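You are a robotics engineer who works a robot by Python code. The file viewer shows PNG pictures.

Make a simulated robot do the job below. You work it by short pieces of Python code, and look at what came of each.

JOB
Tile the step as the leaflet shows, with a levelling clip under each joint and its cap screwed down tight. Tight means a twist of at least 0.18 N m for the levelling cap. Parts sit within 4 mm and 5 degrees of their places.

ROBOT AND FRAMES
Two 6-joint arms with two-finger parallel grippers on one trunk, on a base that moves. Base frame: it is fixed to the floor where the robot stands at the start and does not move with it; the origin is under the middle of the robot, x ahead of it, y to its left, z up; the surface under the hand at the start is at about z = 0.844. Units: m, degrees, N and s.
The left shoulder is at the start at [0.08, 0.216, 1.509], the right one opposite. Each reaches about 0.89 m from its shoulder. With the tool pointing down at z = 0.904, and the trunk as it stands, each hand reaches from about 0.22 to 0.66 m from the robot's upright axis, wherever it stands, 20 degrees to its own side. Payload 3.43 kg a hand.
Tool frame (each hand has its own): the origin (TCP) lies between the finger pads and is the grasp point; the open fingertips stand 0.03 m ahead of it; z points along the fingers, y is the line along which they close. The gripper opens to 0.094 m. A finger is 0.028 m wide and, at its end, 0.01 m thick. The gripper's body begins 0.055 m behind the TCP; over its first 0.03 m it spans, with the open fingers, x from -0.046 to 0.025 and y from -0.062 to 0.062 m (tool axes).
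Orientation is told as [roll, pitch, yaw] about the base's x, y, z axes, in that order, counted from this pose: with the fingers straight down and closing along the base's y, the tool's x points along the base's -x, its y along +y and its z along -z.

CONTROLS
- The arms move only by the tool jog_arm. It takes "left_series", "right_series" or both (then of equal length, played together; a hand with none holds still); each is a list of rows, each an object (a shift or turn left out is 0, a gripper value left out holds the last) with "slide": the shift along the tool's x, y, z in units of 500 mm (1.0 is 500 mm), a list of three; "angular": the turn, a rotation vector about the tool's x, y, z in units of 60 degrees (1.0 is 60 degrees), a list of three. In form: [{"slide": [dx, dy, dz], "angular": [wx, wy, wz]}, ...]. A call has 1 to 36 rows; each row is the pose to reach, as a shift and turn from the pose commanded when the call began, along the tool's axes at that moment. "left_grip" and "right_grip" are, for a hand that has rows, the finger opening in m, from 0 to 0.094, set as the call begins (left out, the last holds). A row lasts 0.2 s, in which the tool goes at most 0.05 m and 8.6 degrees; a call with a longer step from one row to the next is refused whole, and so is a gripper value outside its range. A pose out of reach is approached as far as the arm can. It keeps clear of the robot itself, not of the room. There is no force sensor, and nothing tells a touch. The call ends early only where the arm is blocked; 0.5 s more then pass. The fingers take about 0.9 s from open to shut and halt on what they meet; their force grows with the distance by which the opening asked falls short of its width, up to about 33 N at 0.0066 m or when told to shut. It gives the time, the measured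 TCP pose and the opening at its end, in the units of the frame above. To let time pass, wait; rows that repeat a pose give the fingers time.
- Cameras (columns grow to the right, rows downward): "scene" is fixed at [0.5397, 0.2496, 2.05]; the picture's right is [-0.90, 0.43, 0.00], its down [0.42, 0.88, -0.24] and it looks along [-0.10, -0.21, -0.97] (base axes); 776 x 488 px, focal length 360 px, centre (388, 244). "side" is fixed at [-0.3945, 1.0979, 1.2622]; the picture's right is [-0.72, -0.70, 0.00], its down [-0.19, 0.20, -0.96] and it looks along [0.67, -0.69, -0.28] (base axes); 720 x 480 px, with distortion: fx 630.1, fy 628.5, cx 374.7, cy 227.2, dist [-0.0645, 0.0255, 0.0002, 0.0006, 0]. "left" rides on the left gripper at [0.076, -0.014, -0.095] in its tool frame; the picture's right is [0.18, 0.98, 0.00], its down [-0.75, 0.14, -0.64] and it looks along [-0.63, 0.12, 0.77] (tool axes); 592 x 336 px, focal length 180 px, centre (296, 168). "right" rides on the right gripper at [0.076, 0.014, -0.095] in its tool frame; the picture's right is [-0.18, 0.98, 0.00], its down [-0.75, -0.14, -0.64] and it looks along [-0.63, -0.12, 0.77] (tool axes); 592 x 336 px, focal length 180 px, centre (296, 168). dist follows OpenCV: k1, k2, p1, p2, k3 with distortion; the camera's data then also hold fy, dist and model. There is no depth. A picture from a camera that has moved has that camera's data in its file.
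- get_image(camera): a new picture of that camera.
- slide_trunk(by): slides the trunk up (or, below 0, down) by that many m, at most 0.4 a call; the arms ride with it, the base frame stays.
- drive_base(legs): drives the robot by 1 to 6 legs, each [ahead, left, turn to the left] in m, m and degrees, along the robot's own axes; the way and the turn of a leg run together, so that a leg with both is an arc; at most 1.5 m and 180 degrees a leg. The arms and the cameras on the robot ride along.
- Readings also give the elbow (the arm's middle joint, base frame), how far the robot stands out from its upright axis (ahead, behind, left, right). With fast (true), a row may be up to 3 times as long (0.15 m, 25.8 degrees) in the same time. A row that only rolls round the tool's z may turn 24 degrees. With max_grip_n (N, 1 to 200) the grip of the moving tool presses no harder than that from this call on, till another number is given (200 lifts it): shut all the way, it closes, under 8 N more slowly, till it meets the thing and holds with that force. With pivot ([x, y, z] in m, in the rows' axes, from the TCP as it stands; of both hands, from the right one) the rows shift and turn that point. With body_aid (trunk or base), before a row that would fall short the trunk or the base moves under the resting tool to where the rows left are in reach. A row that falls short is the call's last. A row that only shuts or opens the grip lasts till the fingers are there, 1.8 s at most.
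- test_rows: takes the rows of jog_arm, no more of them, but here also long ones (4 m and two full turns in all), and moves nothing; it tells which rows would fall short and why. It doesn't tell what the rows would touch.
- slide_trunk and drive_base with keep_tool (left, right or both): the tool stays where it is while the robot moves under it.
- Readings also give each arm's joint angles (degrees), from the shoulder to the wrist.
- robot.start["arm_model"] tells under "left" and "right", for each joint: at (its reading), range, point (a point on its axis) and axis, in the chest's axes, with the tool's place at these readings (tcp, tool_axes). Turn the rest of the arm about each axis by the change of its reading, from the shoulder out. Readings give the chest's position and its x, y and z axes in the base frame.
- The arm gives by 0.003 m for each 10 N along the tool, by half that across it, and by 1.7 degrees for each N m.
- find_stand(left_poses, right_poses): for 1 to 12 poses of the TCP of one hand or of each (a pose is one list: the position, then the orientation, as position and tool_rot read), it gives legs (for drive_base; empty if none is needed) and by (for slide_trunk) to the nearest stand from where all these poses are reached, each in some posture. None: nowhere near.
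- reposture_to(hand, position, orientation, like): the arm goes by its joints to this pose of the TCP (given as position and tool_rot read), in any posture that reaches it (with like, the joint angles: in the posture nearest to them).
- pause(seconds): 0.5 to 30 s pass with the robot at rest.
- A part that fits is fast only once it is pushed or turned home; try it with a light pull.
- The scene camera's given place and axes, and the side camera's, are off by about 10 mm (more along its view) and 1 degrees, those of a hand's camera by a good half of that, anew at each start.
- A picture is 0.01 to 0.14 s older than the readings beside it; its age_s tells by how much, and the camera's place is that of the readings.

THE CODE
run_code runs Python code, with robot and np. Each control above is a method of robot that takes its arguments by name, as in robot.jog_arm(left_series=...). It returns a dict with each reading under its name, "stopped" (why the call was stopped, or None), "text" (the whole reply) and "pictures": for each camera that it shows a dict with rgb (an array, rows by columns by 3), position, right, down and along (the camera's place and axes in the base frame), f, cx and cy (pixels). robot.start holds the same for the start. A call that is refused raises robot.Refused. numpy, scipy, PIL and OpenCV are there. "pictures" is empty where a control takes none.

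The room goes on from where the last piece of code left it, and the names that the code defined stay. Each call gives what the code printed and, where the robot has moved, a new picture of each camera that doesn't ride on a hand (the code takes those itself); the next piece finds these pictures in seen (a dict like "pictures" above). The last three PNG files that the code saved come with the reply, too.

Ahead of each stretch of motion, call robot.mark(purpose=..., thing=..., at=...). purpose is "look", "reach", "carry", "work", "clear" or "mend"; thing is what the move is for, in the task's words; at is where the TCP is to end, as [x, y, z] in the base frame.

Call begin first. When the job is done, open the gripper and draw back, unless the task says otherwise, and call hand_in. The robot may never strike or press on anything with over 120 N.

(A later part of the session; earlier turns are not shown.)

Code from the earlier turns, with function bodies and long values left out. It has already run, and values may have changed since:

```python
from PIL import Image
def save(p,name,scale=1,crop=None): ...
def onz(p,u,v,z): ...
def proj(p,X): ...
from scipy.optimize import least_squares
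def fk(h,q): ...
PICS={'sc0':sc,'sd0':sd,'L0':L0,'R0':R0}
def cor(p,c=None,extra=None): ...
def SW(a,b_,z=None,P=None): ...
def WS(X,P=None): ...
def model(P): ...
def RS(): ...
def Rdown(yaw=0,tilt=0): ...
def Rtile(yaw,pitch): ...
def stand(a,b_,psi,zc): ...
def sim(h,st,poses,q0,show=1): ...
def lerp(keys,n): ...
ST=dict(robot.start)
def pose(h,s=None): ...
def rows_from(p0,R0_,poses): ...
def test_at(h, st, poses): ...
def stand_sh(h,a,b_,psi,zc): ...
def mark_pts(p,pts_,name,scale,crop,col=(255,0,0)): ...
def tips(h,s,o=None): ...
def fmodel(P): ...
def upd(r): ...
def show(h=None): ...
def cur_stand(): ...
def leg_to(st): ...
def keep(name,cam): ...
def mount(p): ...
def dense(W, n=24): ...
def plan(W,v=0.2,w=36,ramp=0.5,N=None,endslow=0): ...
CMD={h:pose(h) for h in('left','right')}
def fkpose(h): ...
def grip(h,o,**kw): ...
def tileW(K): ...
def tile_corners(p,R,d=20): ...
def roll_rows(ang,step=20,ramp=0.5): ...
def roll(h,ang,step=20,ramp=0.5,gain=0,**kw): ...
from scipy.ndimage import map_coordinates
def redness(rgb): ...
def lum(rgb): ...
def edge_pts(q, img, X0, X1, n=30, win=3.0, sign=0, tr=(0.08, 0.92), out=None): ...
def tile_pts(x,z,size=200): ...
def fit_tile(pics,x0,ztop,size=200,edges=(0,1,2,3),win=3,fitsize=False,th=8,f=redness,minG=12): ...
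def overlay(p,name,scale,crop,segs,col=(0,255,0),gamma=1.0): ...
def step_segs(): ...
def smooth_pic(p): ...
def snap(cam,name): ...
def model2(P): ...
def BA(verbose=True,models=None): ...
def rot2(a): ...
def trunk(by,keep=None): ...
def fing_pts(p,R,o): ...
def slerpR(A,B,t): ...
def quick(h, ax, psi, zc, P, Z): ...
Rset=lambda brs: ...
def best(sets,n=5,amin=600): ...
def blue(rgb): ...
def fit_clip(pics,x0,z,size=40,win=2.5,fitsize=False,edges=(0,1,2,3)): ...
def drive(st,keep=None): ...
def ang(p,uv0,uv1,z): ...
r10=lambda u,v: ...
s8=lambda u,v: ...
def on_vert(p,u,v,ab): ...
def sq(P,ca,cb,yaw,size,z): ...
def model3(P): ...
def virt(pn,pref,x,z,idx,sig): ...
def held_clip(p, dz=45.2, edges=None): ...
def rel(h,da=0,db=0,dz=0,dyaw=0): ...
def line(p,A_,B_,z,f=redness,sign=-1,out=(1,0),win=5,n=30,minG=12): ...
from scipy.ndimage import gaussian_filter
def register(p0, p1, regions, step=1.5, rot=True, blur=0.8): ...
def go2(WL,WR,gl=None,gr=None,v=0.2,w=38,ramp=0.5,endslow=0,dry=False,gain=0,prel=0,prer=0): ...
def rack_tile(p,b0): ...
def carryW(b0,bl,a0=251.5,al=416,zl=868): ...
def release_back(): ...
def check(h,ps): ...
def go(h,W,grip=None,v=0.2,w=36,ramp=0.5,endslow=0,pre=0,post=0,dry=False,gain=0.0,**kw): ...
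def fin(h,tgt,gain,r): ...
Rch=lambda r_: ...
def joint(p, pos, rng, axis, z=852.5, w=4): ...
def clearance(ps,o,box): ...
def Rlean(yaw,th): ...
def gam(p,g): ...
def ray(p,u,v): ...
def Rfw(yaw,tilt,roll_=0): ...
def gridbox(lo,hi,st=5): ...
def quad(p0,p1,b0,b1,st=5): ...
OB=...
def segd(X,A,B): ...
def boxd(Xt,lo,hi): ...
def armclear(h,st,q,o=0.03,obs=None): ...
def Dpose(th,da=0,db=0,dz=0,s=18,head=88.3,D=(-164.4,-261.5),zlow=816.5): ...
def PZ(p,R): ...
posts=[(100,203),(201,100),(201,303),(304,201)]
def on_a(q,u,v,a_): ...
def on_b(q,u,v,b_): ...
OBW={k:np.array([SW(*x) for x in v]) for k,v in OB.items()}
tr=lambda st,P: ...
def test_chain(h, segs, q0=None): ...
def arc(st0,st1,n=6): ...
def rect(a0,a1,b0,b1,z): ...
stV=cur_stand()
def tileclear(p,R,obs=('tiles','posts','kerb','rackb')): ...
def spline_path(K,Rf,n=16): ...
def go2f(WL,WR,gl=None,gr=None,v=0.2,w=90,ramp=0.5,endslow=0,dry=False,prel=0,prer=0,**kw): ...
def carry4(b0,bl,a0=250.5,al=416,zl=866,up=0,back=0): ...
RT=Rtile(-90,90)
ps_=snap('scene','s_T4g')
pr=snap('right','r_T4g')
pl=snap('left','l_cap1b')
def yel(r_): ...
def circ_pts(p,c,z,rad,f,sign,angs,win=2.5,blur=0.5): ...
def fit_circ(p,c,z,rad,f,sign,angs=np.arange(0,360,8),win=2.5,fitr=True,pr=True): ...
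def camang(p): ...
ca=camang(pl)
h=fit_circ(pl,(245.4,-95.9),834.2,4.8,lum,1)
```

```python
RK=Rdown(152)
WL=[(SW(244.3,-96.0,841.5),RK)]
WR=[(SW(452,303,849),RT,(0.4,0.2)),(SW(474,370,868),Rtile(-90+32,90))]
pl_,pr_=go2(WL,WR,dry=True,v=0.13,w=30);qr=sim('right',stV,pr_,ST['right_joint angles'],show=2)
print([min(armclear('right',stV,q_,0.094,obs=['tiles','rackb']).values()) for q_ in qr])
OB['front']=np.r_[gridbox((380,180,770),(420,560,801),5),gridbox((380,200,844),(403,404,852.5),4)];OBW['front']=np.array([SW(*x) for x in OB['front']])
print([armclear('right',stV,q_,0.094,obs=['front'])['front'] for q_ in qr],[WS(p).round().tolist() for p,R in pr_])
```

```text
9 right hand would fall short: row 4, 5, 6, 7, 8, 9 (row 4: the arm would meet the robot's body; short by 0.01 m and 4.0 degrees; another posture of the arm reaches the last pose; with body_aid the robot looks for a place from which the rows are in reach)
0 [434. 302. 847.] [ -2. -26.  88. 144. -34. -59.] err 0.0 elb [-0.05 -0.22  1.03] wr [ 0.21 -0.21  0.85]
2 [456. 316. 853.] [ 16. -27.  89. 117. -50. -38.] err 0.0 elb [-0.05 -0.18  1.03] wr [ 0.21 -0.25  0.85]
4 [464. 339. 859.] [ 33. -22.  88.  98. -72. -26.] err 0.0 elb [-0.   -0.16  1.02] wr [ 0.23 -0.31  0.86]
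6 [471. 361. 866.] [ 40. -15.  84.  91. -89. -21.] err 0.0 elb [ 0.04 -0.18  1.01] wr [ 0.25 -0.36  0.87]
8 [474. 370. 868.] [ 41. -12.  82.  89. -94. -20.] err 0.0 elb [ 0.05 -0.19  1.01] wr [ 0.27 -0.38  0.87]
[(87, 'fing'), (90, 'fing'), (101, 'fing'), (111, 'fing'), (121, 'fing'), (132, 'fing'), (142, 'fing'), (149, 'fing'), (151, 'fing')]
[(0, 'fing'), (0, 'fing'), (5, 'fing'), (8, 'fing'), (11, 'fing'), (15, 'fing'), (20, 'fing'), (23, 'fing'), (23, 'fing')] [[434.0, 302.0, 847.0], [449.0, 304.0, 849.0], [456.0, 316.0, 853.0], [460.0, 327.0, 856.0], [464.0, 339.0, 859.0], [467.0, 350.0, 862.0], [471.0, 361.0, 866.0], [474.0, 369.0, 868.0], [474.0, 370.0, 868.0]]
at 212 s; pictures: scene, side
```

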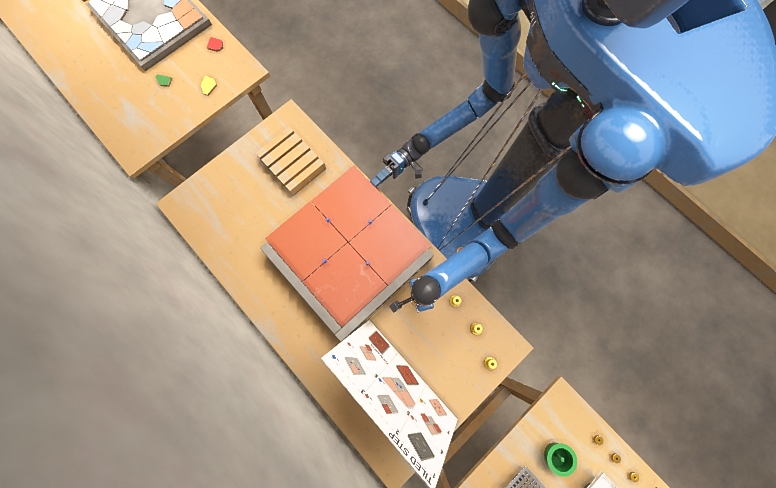

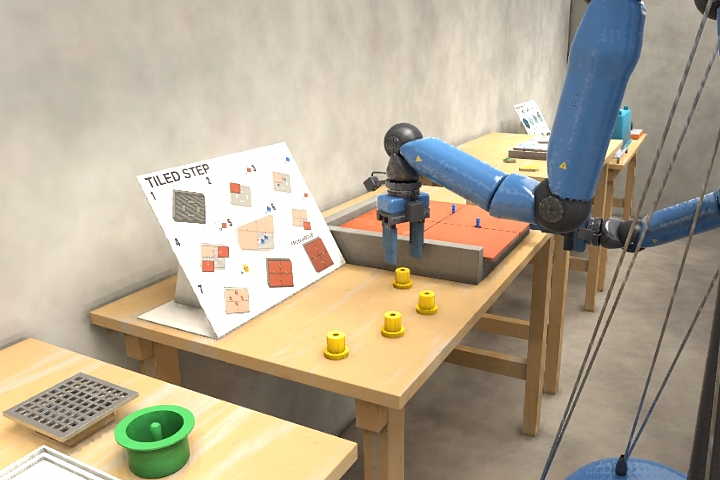

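```python
WR=[(SW(448,303,849),RT,(0.4,0.15)),(SW(462,306,872),Rfw(0,88,180))]
pl_,pr_=go2(WL,WR,dry=True,v=0.13,w=41);qr=sim('right',stV,pr_,ST['right_joint angles'],show=3)
print([armclear('right',stV,q_,0.06,obs=['front'])['front'] for q_ in qr])
t=robot.test_rows(left_series=rows_from(*CMD['left'],pl_),right_series=rows_from(*CMD['right'],pr_))['text'];assert t.startswith('every')
robot.mark(purpose='reach',thing='levelling cap',at=WL[0][0].tolist())
r=go2(WL,WR,v=0.13,w=41)
pl=snap('left','l_cap1c');save(pl,'a.png',9,crop=(245,85,350,185));print(WS(pl['est'][0]))
h=fit_circ(pl,(245.5,-97.5),834.2,5.3,lum,1)
tp=fit_circ(pl,h[:2],834.2,13.4,lum,-1)
pr=snap('right','r_W0');save(pr,'b.png',2)
```

```text
14 every row is in reach
0 [434. 302. 848.] [ -2. -26.  88. 144. -34. -59.] err 0.0 elb [-0.05 -0.22  1.03] wr [ 0.21 -0.21  0.85]
3 [451. 304. 854.] [  1. -29.  91. 139. -35. -36.] err 0.0 elb [-0.06 -0.21  1.04] wr [ 0.2  -0.22  0.86]
6 [455. 304. 860.] [  2. -30.  93. 137. -34.  -9.] err 0.0 elb [-0.07 -0.21  1.04] wr [ 0.19 -0.22  0.86]
9 [459. 305. 866.] [  4. -32.  95. 133. -34.  19.] err 0.0 elb [-0.08 -0.21  1.05] wr [ 0.19 -0.22  0.87]
12 [462. 306. 872.] [  5. -32.  97. 129. -34.  44.] err 0.0 elb [-0.08 -0.2   1.05] wr [ 0.19 -0.23  0.88]
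13 [462. 306. 872.] [  5. -32.  97. 129. -34.  45.] err 0.0 elb [-0.08 -0.2   1.05] wr [ 0.19 -0.23  0.88]
[(1, 'fing'), (8, 'fing'), (9, 'fing'), (10, 'fing'), (13, 'fing'), (16, 'fing'), (21, 'fing'), (23, 'fing'), (24, 'fing'), (26, 'fing'), (27, 'fing'), (28, 'fing'), (30, 'fing'), (30, 'fing')]
left at [244.  -95.9 841.4] off(a,b,z) [-0.3  0.1 -0.1] rot off [ 0.   0.  -0.1] open 0.0516 q [13.3, 2.2, 0.0, 100.6, 0.0, -102.8, 159.3] t 215.9
right at [461.1 306.8 872.1] off(a,b,z) [-0.9  0.8  0.1] rot off [ 0.03 -0.   -0.1 ] open 0.0 q [5.3, -32.4, 0.0, 97.3, 128.9, -34.1, 44.8] t 215.9
[244.2726 -96.7654 841.6687]
 circle z=834.2 [244.96 -96.8    5.31] n 45 sd 0.09
 circle z=834.2 [244.57 -96.71  13.11] n 37 sd 0.41
at 216 s; pictures: scene, side, a.png, b.png
```

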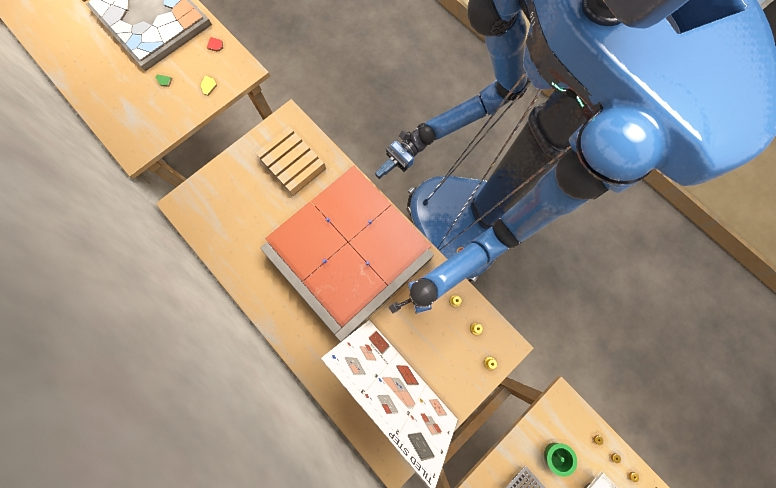

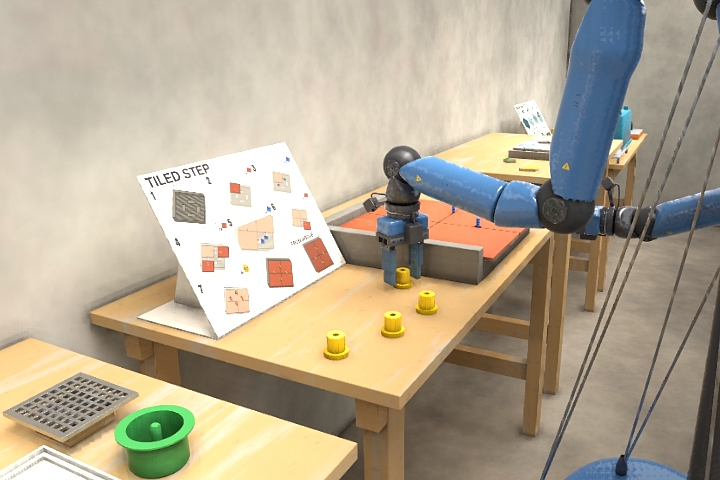

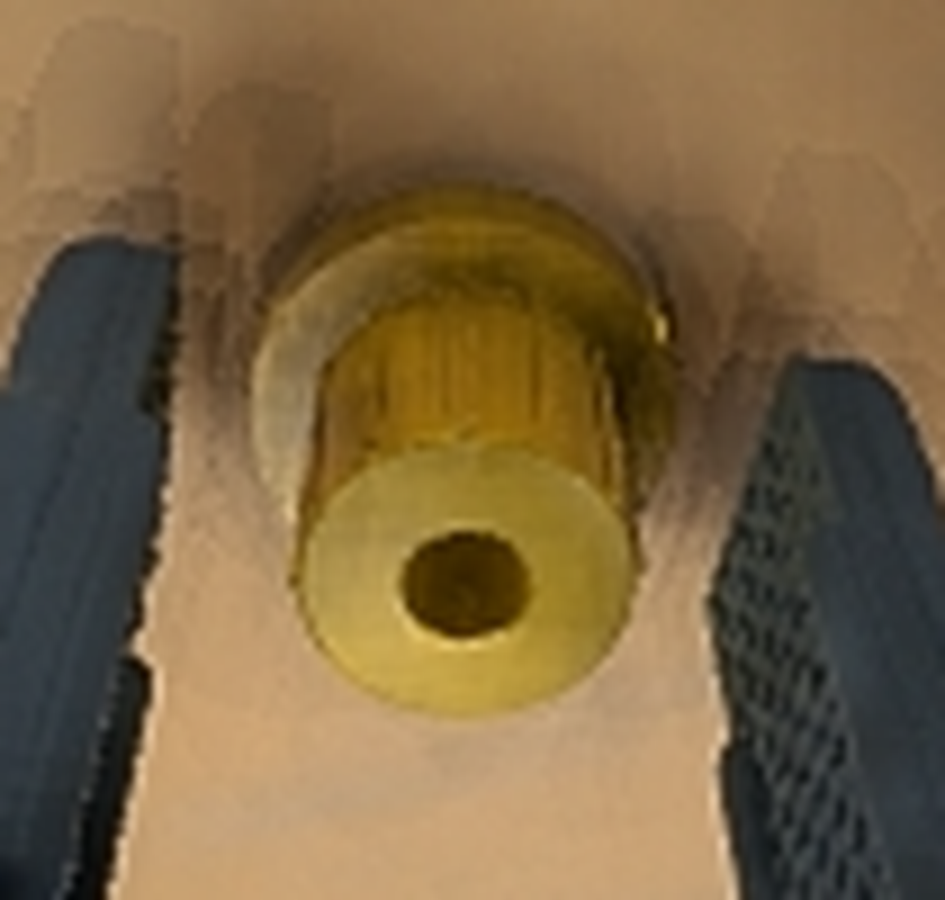

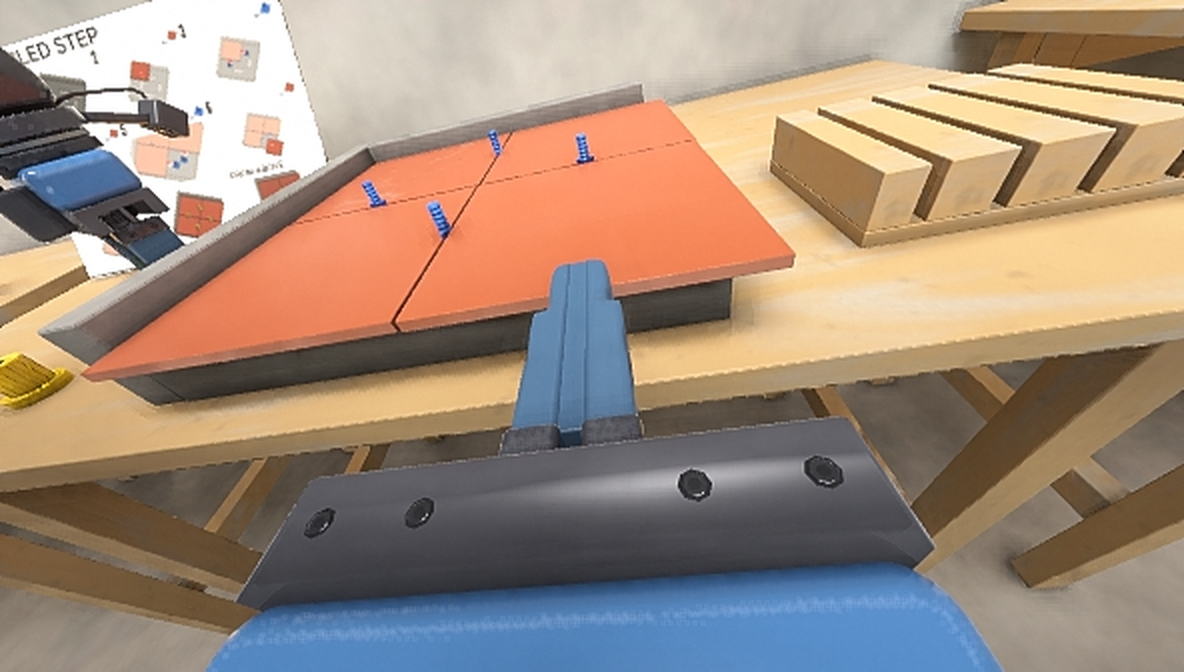

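```python
r=grip('left',0.0,max_grip_n=12)
pl=snap('left','l_cap1d');save(pl,'a.png',9,crop=(245,85,350,185));print(WS(pl['est'][0]))
h=fit_circ(pl,(245,-96.8),834.2,5.3,lum,1)
pr=PICS['r_W0'];ps_=PICS['s_T4g']
def blob(p,X,rad=9,thr=25):
    q=cor(p);u=proj(q,X);B=blue(p['rgb']);x0,y0=int(u[0]),int(u[1]);sub=B[y0-rad:y0+rad+1,x0-rad:x0+rad+1];w_=np.clip(sub-np.median(sub),0,None);w_[w_<0.15*w_.max()]=0
    yy,xx=np.mgrid[:sub.shape[0],:sub.shape[1]];return (w_*xx).sum()/w_.sum()+x0-rad+.5,(w_*yy).sum()/w_.sum()+y0-rad+.5
for a,b_ in posts:
    uv=blob(ps_,SW(a,b_,866),5);print((a,b_),'scene',WS(onz(cor(ps_),*uv,0.866)).round(1))
save(pr,'b.png',8,crop=(170,55,310,135))
```

```text
left at [244.1 -96.4 841.3] off(a,b,z) [-0.2 -0.4 -0.2] rot off [ 0.   0.  -0.1] open 0.0257 q [13.4, 2.3, 0.0, 100.6, 0.0, -102.9, 159.3] t 218.6
[244.2566 -97.2674 841.5918]
 circle z=834.2 [244.74 -97.35   5.32] n 45 sd 0.26
(100, 203) scene [ 99.2 202.1 866. ]
(201, 100) scene [199.8 100.2 866. ]
(201, 303) scene [200.4 302.6 866. ]
(304, 201) scene [300. 200. 866.]
at 219 s; pictures: scene, side, a.png, b.png
```

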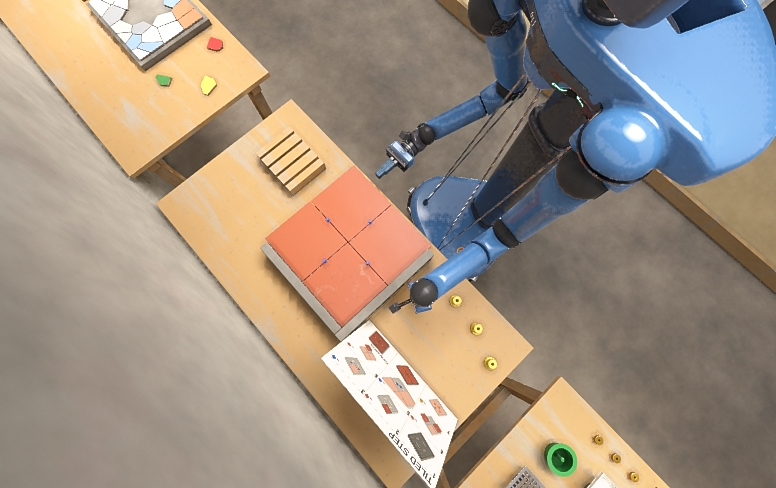

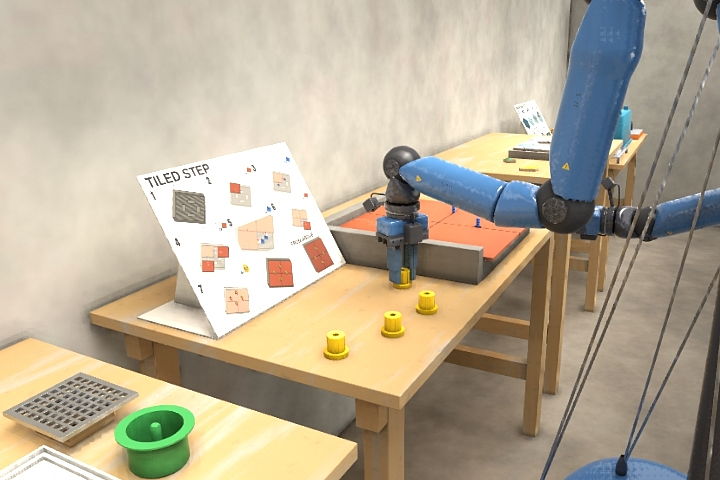

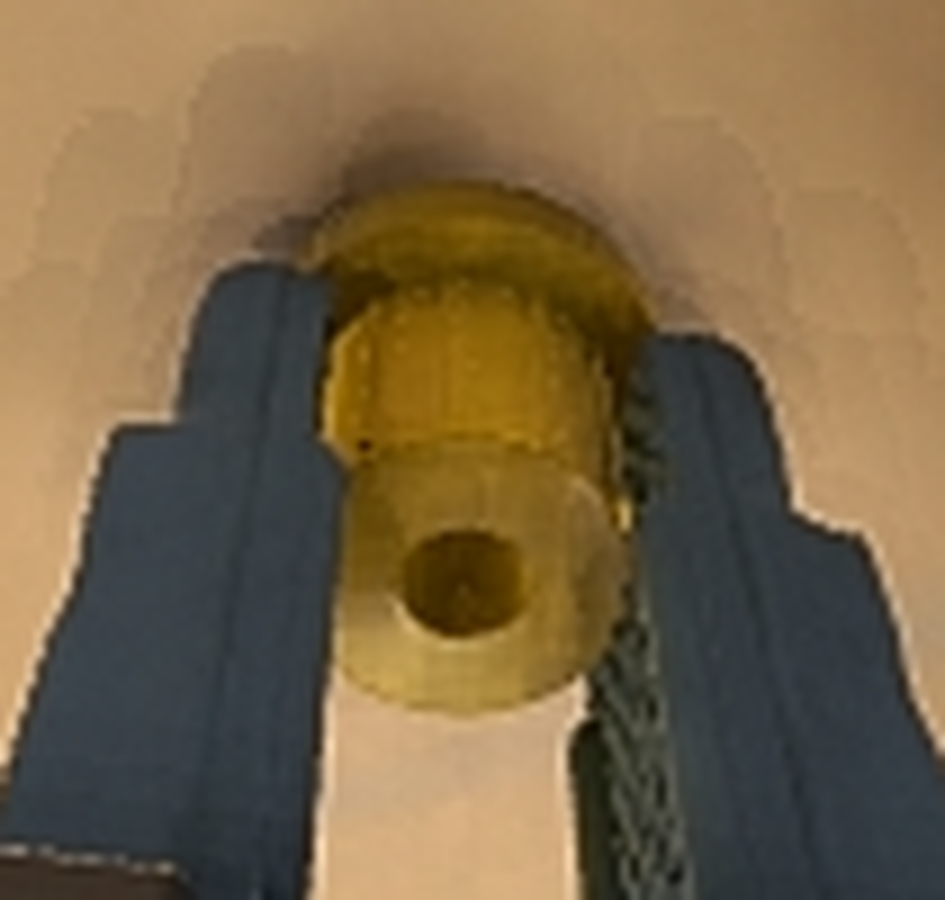

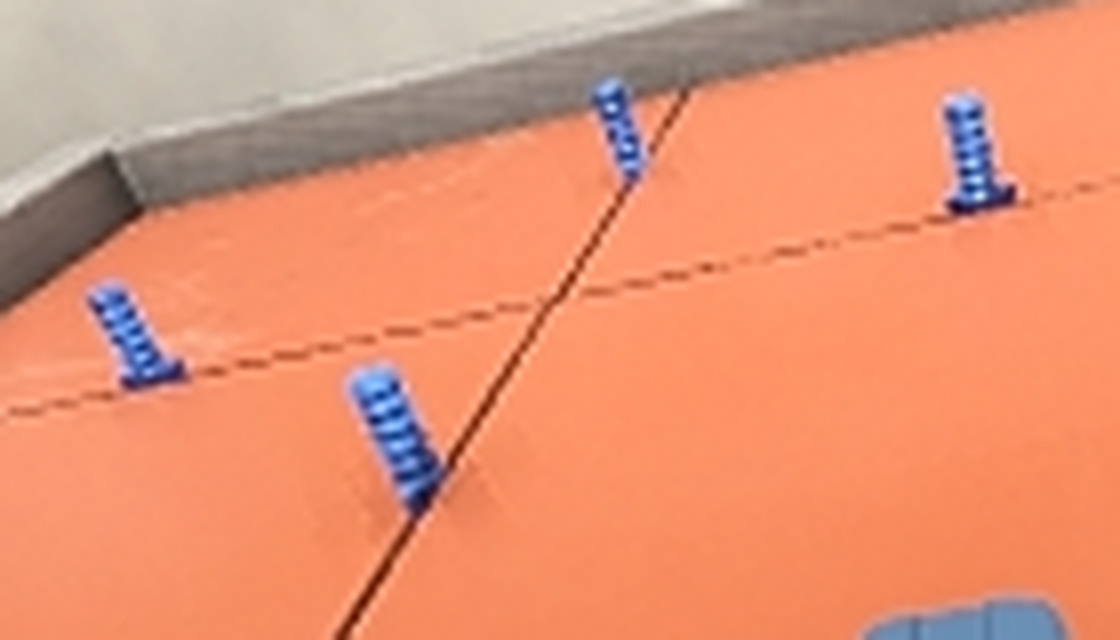

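```python
SH=WS(stV[0]+stV[1]@np.array([0.0796,0.2156,0]))[:2]
def head_to(a,b_): return np.degrees(np.arctan2(-(b_-SH[1]),-(a-SH[0])))
def Rq(a,b_,q7,tilt=0): return Rfw(head_to(a,b_),tilt,q7)
def carry_cap(post,zh=921.5,q7=163,zc=938,tilt=9):
    t=WS(CMD['left'][0]);d=np.array(post)-t[:2];u=d/np.linalg.norm(d)
    p1=t[:2]+u*12;p2=np.array(post)-u*25
    return [(SW(*p1,zc),Rq(*p1,q7,tilt),(0.5,0.25)),(SW(*p2,zc),Rq(*p2,q7,2),(0.3,0.5)),(SW(*post,zh),Rq(*post,q7))]
print(head_to(244,-96),head_to(301,201))
W=carry_cap((301.2,201.2))
ps=go('left',W,dry=True,v=0.2,endslow=0.4);print([WS(p).round().astype(int).tolist() for p,R in ps])
OB['posts']=np.r_[OB['posts']];
def capclear(p,R,obs=('kerb','tiles','posts')):
    out={}
    for k in obs:
        Xt=(OBW[k]-p)@R*1000;out[k]=int(np.hypot(np.maximum(np.hypot(Xt[:,0],Xt[:,1])-20,0),np.maximum(np.maximum(Xt[:,2]-40.5,-Xt[:,2]),0)).min())
    return out
print([tuple(capclear(p,R).values()) for p,R in ps]);ql=sim('left',stV,ps,ST['left_joint angles'],show=3)
```

```text
-7.5709198380144445 -48.01629078713174
13 rows every row is in reach
[[244, -95, 846], [245, -92, 871], [247, -84, 909], [252, -55, 933], [259, -17, 938], [267, 21, 938], [274, 60, 938], [282, 98, 938], [289, 137, 937], [295, 170, 935], [299, 192, 928], [301, 200, 922], [301, 201, 922]]
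[(48, 75, 174), (43, 72, 171), (34, 65, 162), (19, 53, 135), (21, 43, 103), (22, 43, 75), (47, 43, 58), (83, 43, 58), (120, 43, 45), (152, 41, 18), (172, 34, 10), (180, 29, 4), (181, 28, 3)]
0 [244. -95. 846.] [  13.    2.  101.    0. -103.  160.] err 0.0 elb [0.13 0.23 1.01] wr [0.44 0.3  1.05]
3 [252. -55. 933.] [   7.    2.  118.   -0. -112.  163.] err 0.0 elb [0.13 0.22 1.01] wr [0.42 0.25 1.14]
6 [274.  60. 938.] [ -11.    7.  112.   -1. -114.  165.] err 0.0 elb [0.16 0.2  1.02] wr [0.45 0.14 1.14]
9 [295. 170. 935.] [ -24.   16.   99.   -0. -114.  163.] err 0.0 elb [0.21 0.16 1.04] wr [0.48 0.03 1.14]
12 [301. 201. 922.] [ -27.   20.   92.    0. -112.  163.] err 0.0 elb [0.22 0.14 1.04] wr [0.49 0.   1.13]
at 219 s; pictures: scene, side
```

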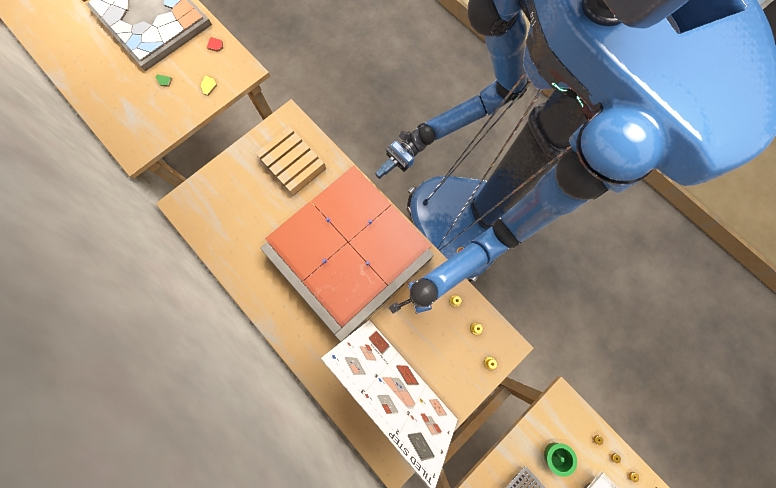

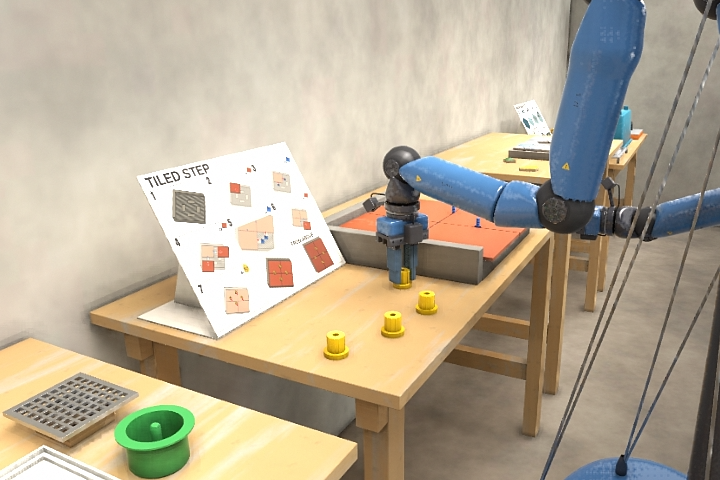

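```python
W=carry_cap((301.2,201.2),zh=925,zc=939,tilt=10)
robot.mark(purpose='carry',thing='levelling cap',at=SW(301.2,201.2,897).tolist())
r=go('left',W,v=0.2,endslow=0.4)
pl=snap('left','l_h1');t=WS(pl['est'][0]);print(t);save(pl,'a.png',2)
h=fit_circ(pl,t[:2],t[2]-7.4,5.3,lum,1)
pr=snap('right','r_h1');save(pr,'b.png',10,crop=(170,55,260,135))
pd=snap('side','d_h1');save(pd,'c.png',12,crop=(445,180,515,240))
```

```text
left at [302.7 200.1 924.6] off(a,b,z) [ 1.5 -1.1 -0.4] rot off [ 0.13 -0.05 -0.15] open 0.0257 q [-27.6, 19.4, 0.0, 92.8, -0.2, -112.2, 162.9] t 221.7
[302.32   200.5428 924.9017]
 circle z=917.5 [302.75 200.21   5.35] n 45 sd 0.34
at 222 s; pictures: scene, side, a.png, b.png, c.png
```

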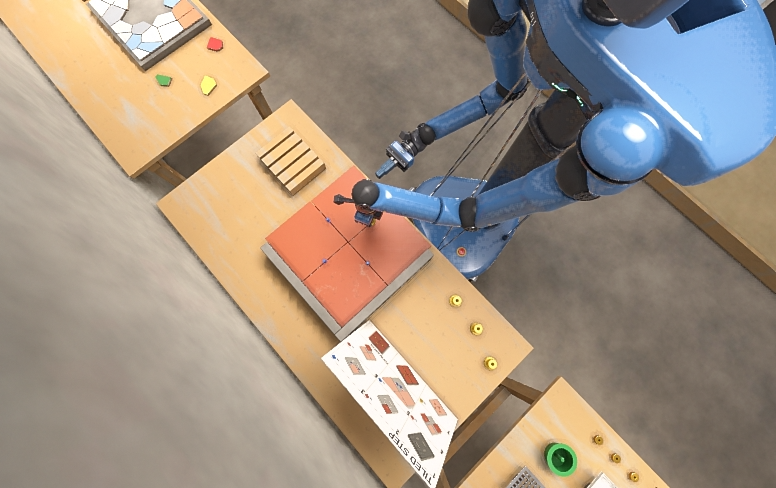

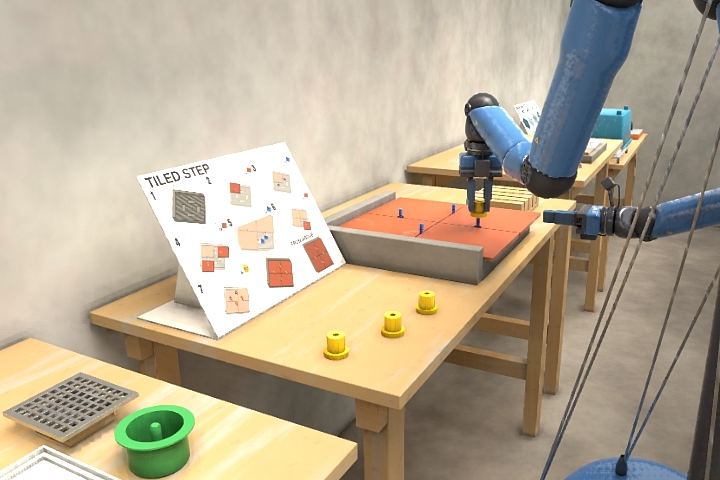

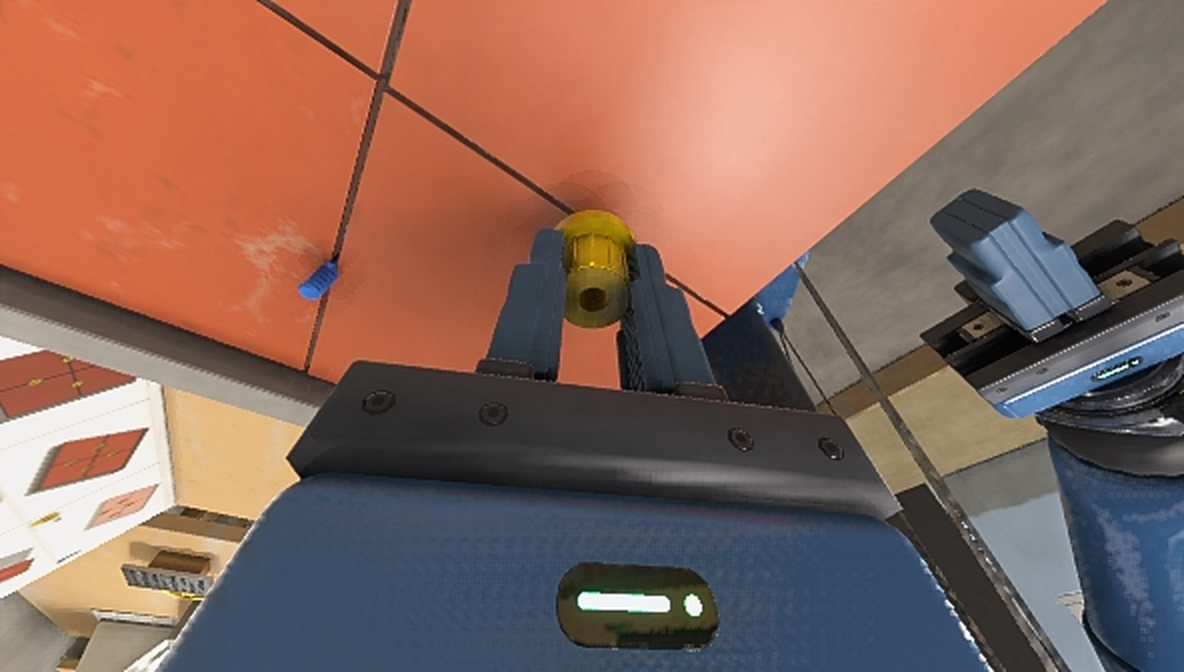

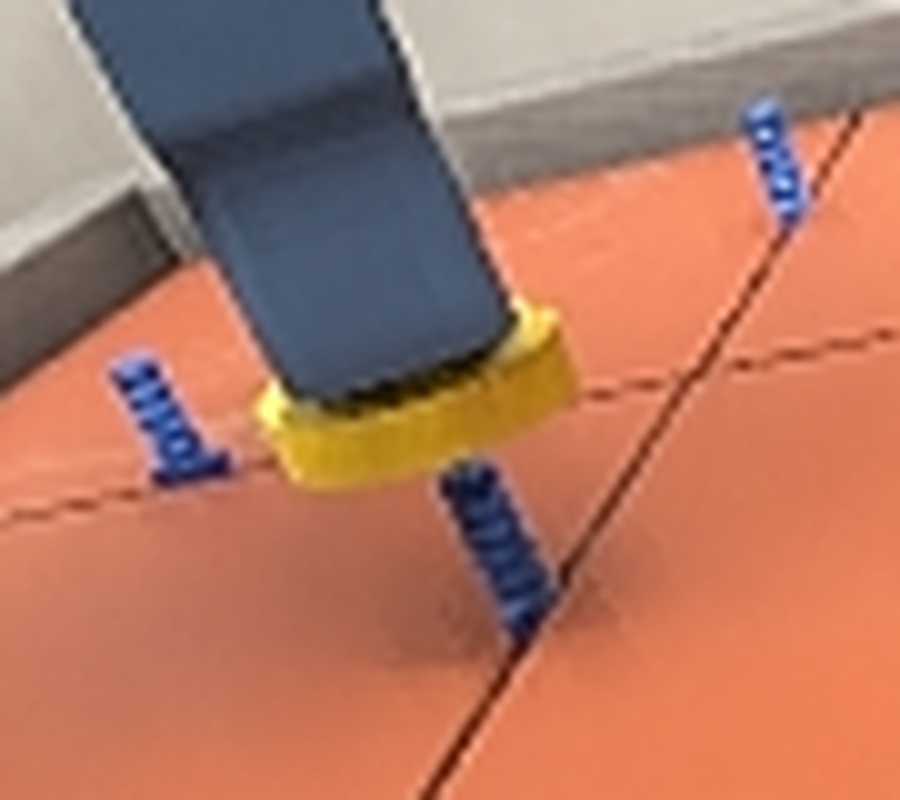

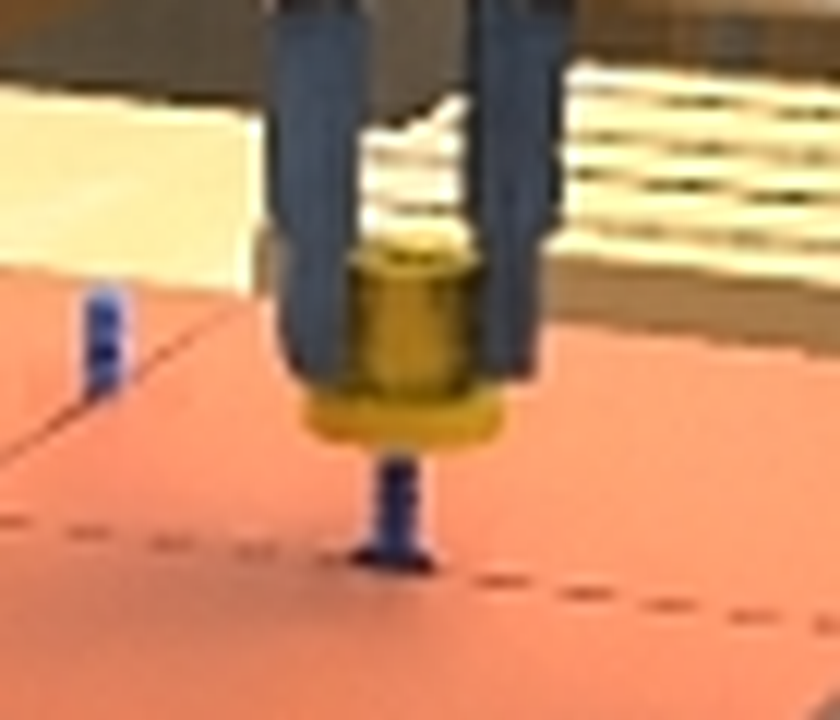

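```python
def sil(p,c,z,rad,f,win=4,blur=0.4):
    q=cor(p);o=WS(q['position']);d=np.array(c)-o[:2];d/=np.linalg.norm(d);n=np.array([-d[1],d[0]]);img=gaussian_filter(f(p['rgb']),blur);e=[]
    for s in(-1,1):
        rs=s*(rad+np.linspace(-win,win,81));v=np.mean([map_coordinates(img,(proj(q,np.array([SW(*(np.array(c)+n*r_),zz) for r_ in rs]))-.5).T[::-1],order=3) for zz in np.atleast_1d(z)],0)
        g_=-np.gradient(v);w_=np.clip(g_-0.4*g_.max(),0,None);e.append((w_*rs).sum()/w_.sum())
    return (e[0]+e[1])/2,(e[1]-e[0])/2,n
def Gch(r_): r_=r_.astype(float);return r_[...,1]/(r_[...,0]+1)*100-r_[...,2]/(r_[...,0]+1)*60
def notred(r_): r_=r_.astype(float);return -r_[...,0]+r_[...,2]
def align(pics,post,zb,postpics=None):
    A=[];y=[]
    for i,p in enumerate(pics):
        f_,rf,n=sil(p,post,[zb+2,zb+3,zb+4],20,Gch);g_,rp,_=sil((postpics or pics)[i],post,np.arange(859,871,1.0),4,notred,win=3.5)
        print(' ',p['cam'],'n',n.round(2),'flange %.2f r %.1f post %.2f r %.1f  cap-post %.2f'%(f_,rf,g_,rp,f_-g_));A.append(n);y.append(f_-g_)
    if len(A)>1: d=np.linalg.lstsq(np.array(A),np.array(y),rcond=None)[0];print('  cap-post (a,b)',d.round(2));return d
d=align([pr,pd],(301.4,200.7),t[2]-40.5)
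def jc(p,pos,rng,axis,z=852.5,w=3.5):
    # centre and dark width of a joint
    q=cor(p);img=gaussian_filter(Rch(p['rgb']),0.4);s=pos+np.linspace(-w-2,w+2,61);ts=np.linspace(*rng,25)
    v=np.mean([map_coordinates(img,(proj(q,np.array([SW(*((x_,t_) if axis=='a' else (t_,x_)),z) for x_ in s]))-.5).T[::-1],order=3) for t_ in ts],0)
    bg=np.linspace(v[:5].mean(),v[-5:].mean(),61);dk=np.clip(bg-v,0,None);w_=np.clip(dk-0.3*dk.max(),0,None)
    c=(w_*s).sum()/w_.sum();wd=dk.sum()*(s[1]-s[0])/dk.max();print('  joint',axis,'at %.2f (width %.2f) over'%(c,wd),rng);return c
jb=jc(pl,200.7,(215,275),'b');jb2=jc(pl,200.7,(365,395),'b');ja=jc(pl,201.4,(130,190),'a');ja2=jc(pl,201.4,(210,240),'a')
print('post A',WS(onz(cor(pl),313/2,291/2,0.876)).round(1))
```

```text
right n [ 0.45 -0.9 ] flange 0.25 r 19.6 post -0.45 r 4.1  cap-post 0.70
  side n [-0.95 -0.31] flange -0.63 r 18.6 post 0.26 r 4.4  cap-post -0.89
  cap-post (a,b) [ 1.03 -0.27]
  joint b at 199.21 (width 2.77) over (215, 275)
  joint b at 199.33 (width 2.50) over (365, 395)
  joint a at 200.41 (width 3.49) over (130, 190)
  joint a at 201.17 (width 3.32) over (210, 240)
post A [202.7 100.6 876. ]
at 222 s; pictures: none, as the robot has not moved
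```

```python
RQ=CMD['left'][1]
def look(tag,post,zb=None,al=True):
    pl=snap('left','l_'+tag);t=WS(pl['est'][0]);pr=snap('right','r_'+tag);pd=snap('side','d_'+tag)
    q=cor(pl);print('est',t.round(2));h=fit_circ(pl,t[:2],t[2]-7.4,5.3,lum,1,pr=False);print('  hole-tcp',(h[:2]-t[:2]).round(2),'r %.2f'%h[2])
    def crop(p,s,r_):
        u=proj(cor(p),SW(*post,875));x0,y0=int(u[0])-r_,int(u[1])-r_
        return np.array(Image.fromarray(p['rgb']).crop((x0,y0,x0+2*r_,y0+2*r_)).resize((s,s),Image.LANCZOS))
    Image.fromarray(np.hstack([crop(pr,600,36),crop(pd,600,24),np.array(Image.fromarray(pl['rgb']).crop((245,80,345,180)).resize((600,600),Image.LANCZOS))])).save('a.png')
    return pl,pr,pd,t
r=go('left',[(SW(300.0,201.6,919),RQ,(0.3,0.3)),(SW(299.9,201.6,912.5),RQ)],v=0.04,endslow=0.2)
pl,pr,pd,t=look('h2',(301.4,200.7))
d=align([pr,pd],(301.4,200.7),t[2]-40.5,postpics=[PICS['r_h1'],PICS['d_h1']])
```

```text
left at [301.4 201.3 912.6] off(a,b,z) [ 1.5 -0.3  0.1] rot off [ 0.08 -0.18 -0.25] open 0.0257 q [-27.6, 19.2, 0.0, 91.3, -0.2, -110.5, 162.9] t 222.8
est [300.61 201.69 913.67]
  hole-tcp [ 0.42 -0.34] r 5.35
  right n [ 0.45 -0.9 ] flange -1.18 r 19.4 post -0.45 r 4.1  cap-post -0.73
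  side n [-0.95 -0.31] flange -0.15 r 18.4 post 0.26 r 4.4  cap-post -0.42
  cap-post (a,b) [0.15 0.89]
at 223 s; pictures: scene, side, a.png
```

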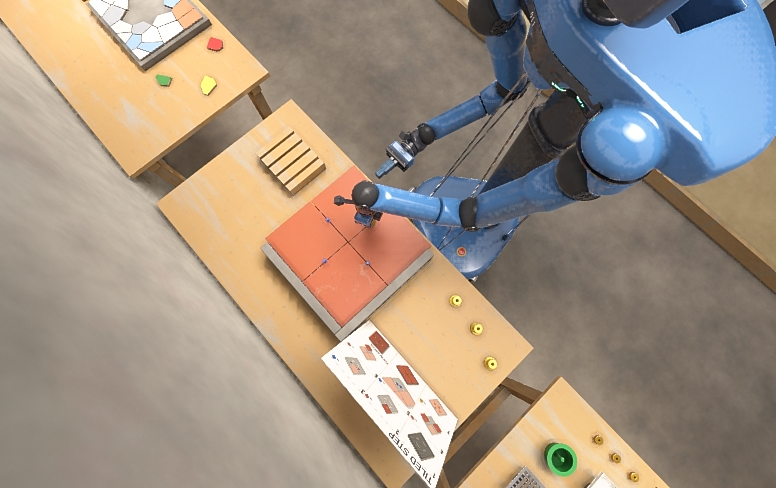

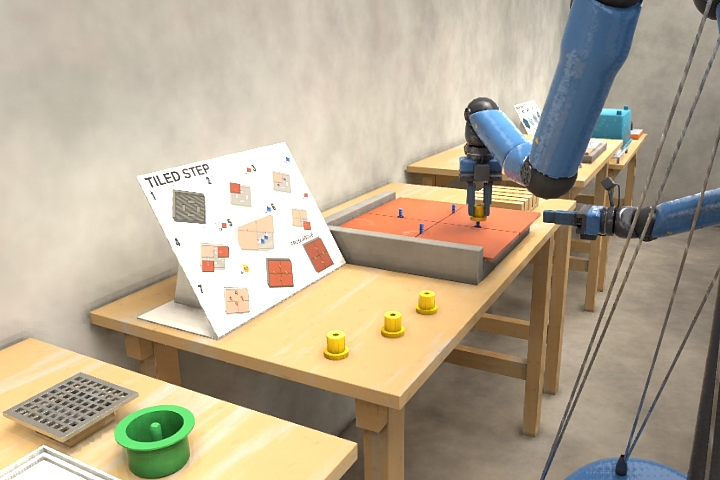

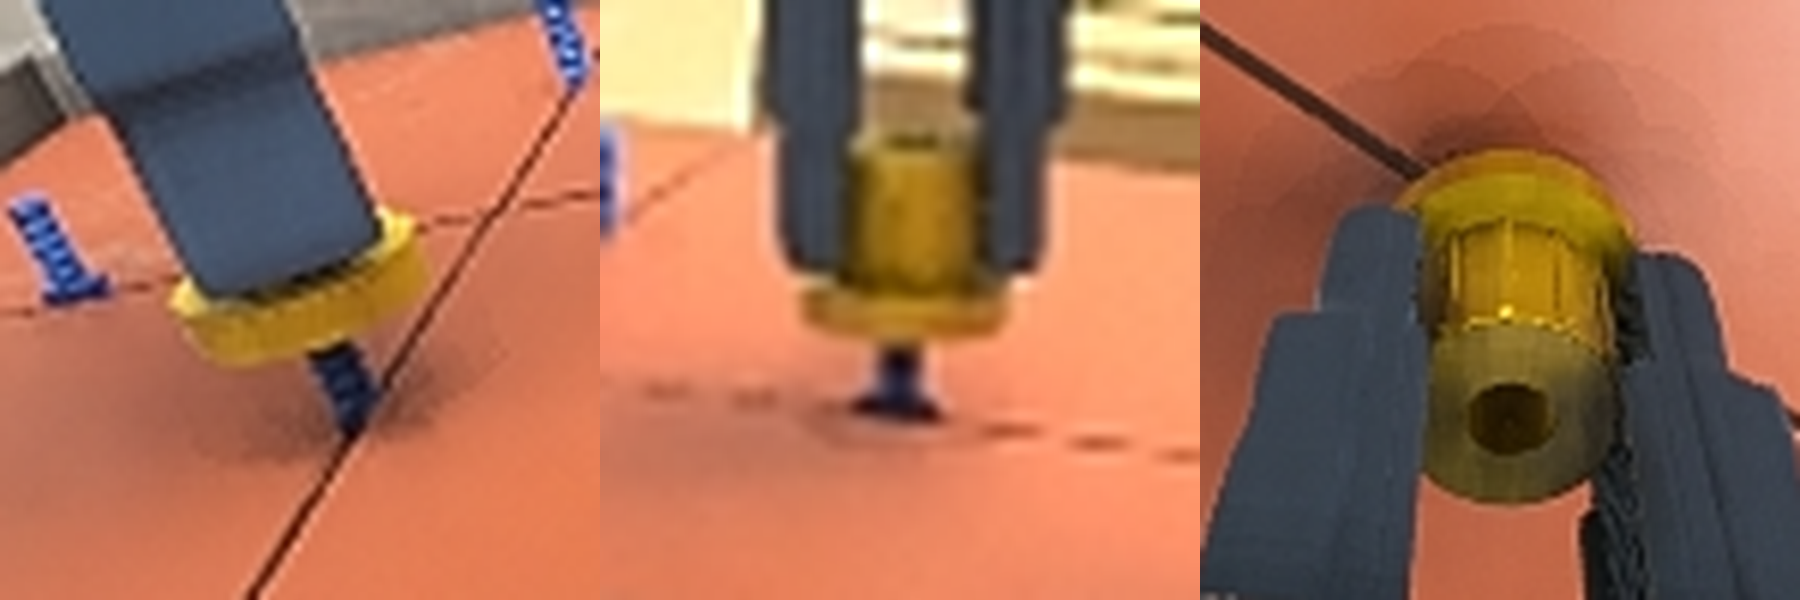

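```python
RREF=PICS['r_h1']
def fixr(p):
    for k in('position','right','down','along','est'): p[k]=RREF[k]
    return p
d=align([fixr(PICS['r_h2']),PICS['d_h2']],(301.4,200.7),872.6,postpics=[PICS['r_h1'],PICS['d_h1']])
r=go('left',[(SW(299.9,201.2,900.5),RQ)],v=0.04,endslow=0.2)
pl,pr,pd,t=look('h3',(301.4,200.7))
d=align([fixr(pr),pd],(301.4,200.7),t[2]-40.5,postpics=[PICS['r_h1'],PICS['d_h1']])
```

```text
right n [ 0.45 -0.9 ] flange -1.16 r 19.4 post -0.45 r 4.1  cap-post -0.71
  side n [-0.95 -0.31] flange -0.17 r 18.4 post 0.26 r 4.4  cap-post -0.43
  cap-post (a,b) [0.16 0.88]
left at [301.5 200.1 904.9] off(a,b,z) [ 1.6 -1.1  4.4] rot off [-0.28 -0.35 -0.05] open 0.0257 q [-27.5, 18.7, 0.0, 90.4, -0.1, -108.8, 163.0] t 224.6
est [301.47 200.68 905.83]
  hole-tcp [ 1.31 -1.73] r 5.44
  right n [ 0.45 -0.9 ] flange -0.94 r 19.6 post -0.45 r 4.1  cap-post -0.49
  side n [-0.95 -0.31] flange -0.15 r 18.3 post 0.26 r 4.4  cap-post -0.42
  cap-post (a,b) [0.22 0.66]
at 225 s; pictures: scene, side, a.png
```

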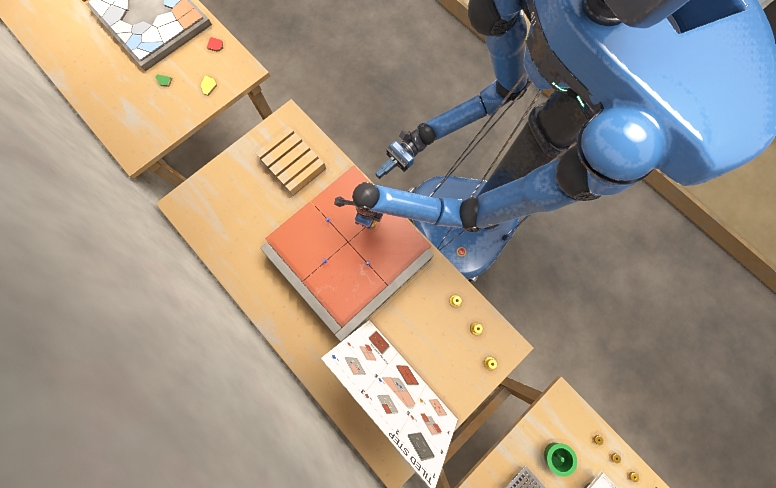

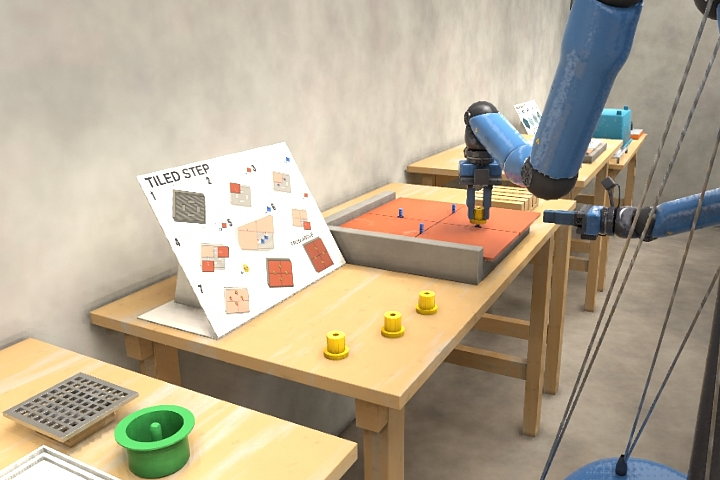

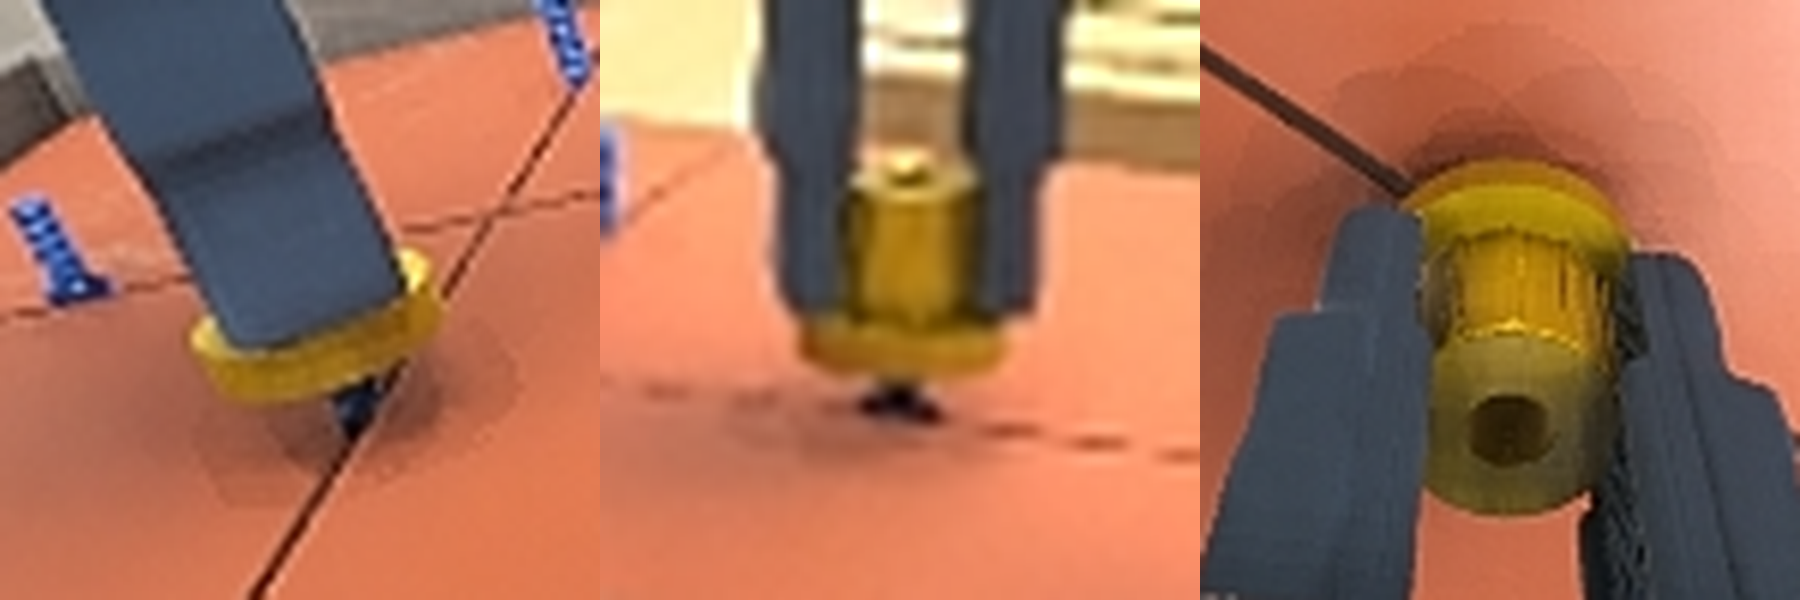

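```python
def flange_z(p,post,z0):
    # height of the flange's lower front rim in a side view
    q=cor(p);o=WS(q['position']);d=o[:2]-np.array(post);an=np.arctan2(d[1],d[0]);img=gaussian_filter(Gch(p['rgb']),0.4);zs=z0+np.linspace(-4,4,81)
    v=np.mean([map_coordinates(img,(proj(q,np.array([SW(post[0]+20*np.cos(a_),post[1]+20*np.sin(a_),z) for z in zs]))-.5).T[::-1],order=3) for a_ in an+np.radians(np.r_[-55:-15:5,20:60:5])],0)
    g_=np.gradient(v);w_=np.clip(g_-0.4*g_.max(),0,None);return (w_*zs).sum()/w_.sum()
PD=(301.5,201.2)
for tag,z0 in(('h1',884.4),('h2',872.6),('h3',867)): print(tag,'right %.2f side %.2f'%(flange_z(fixr(PICS['r_'+tag]),PD,z0),flange_z(PICS['d_'+tag],PD,z0)))
robot.mark(purpose='work',thing='levelling cap',at=SW(301.4,200.7,891).tolist())
r=roll('left',100,step=18)
pl,pr,pd,t=look('s1',PD)
print('right %.2f side %.2f'%(flange_z(fixr(pr),PD,865),flange_z(pd,PD,865)))
```

```text
h1 right 883.40 side 883.60
h2 right 873.42 side 874.07
h3 right 866.84 side 866.97
left at [302.2 200.2 905.1] off(a,b,z) [ 2.3 -1.   4.6] rot off [-0.19 -0.05  0.15] open 0.0252 q [-27.4, 18.6, 0.0, 90.3, 0.1, -108.8, 63.1] t 226.7
est [302.27 200.09 905.05]
  hole-tcp [-1.74 -0.96] r 5.17
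right 865.68 side 865.67
at 227 s; pictures: scene, side, a.png
```

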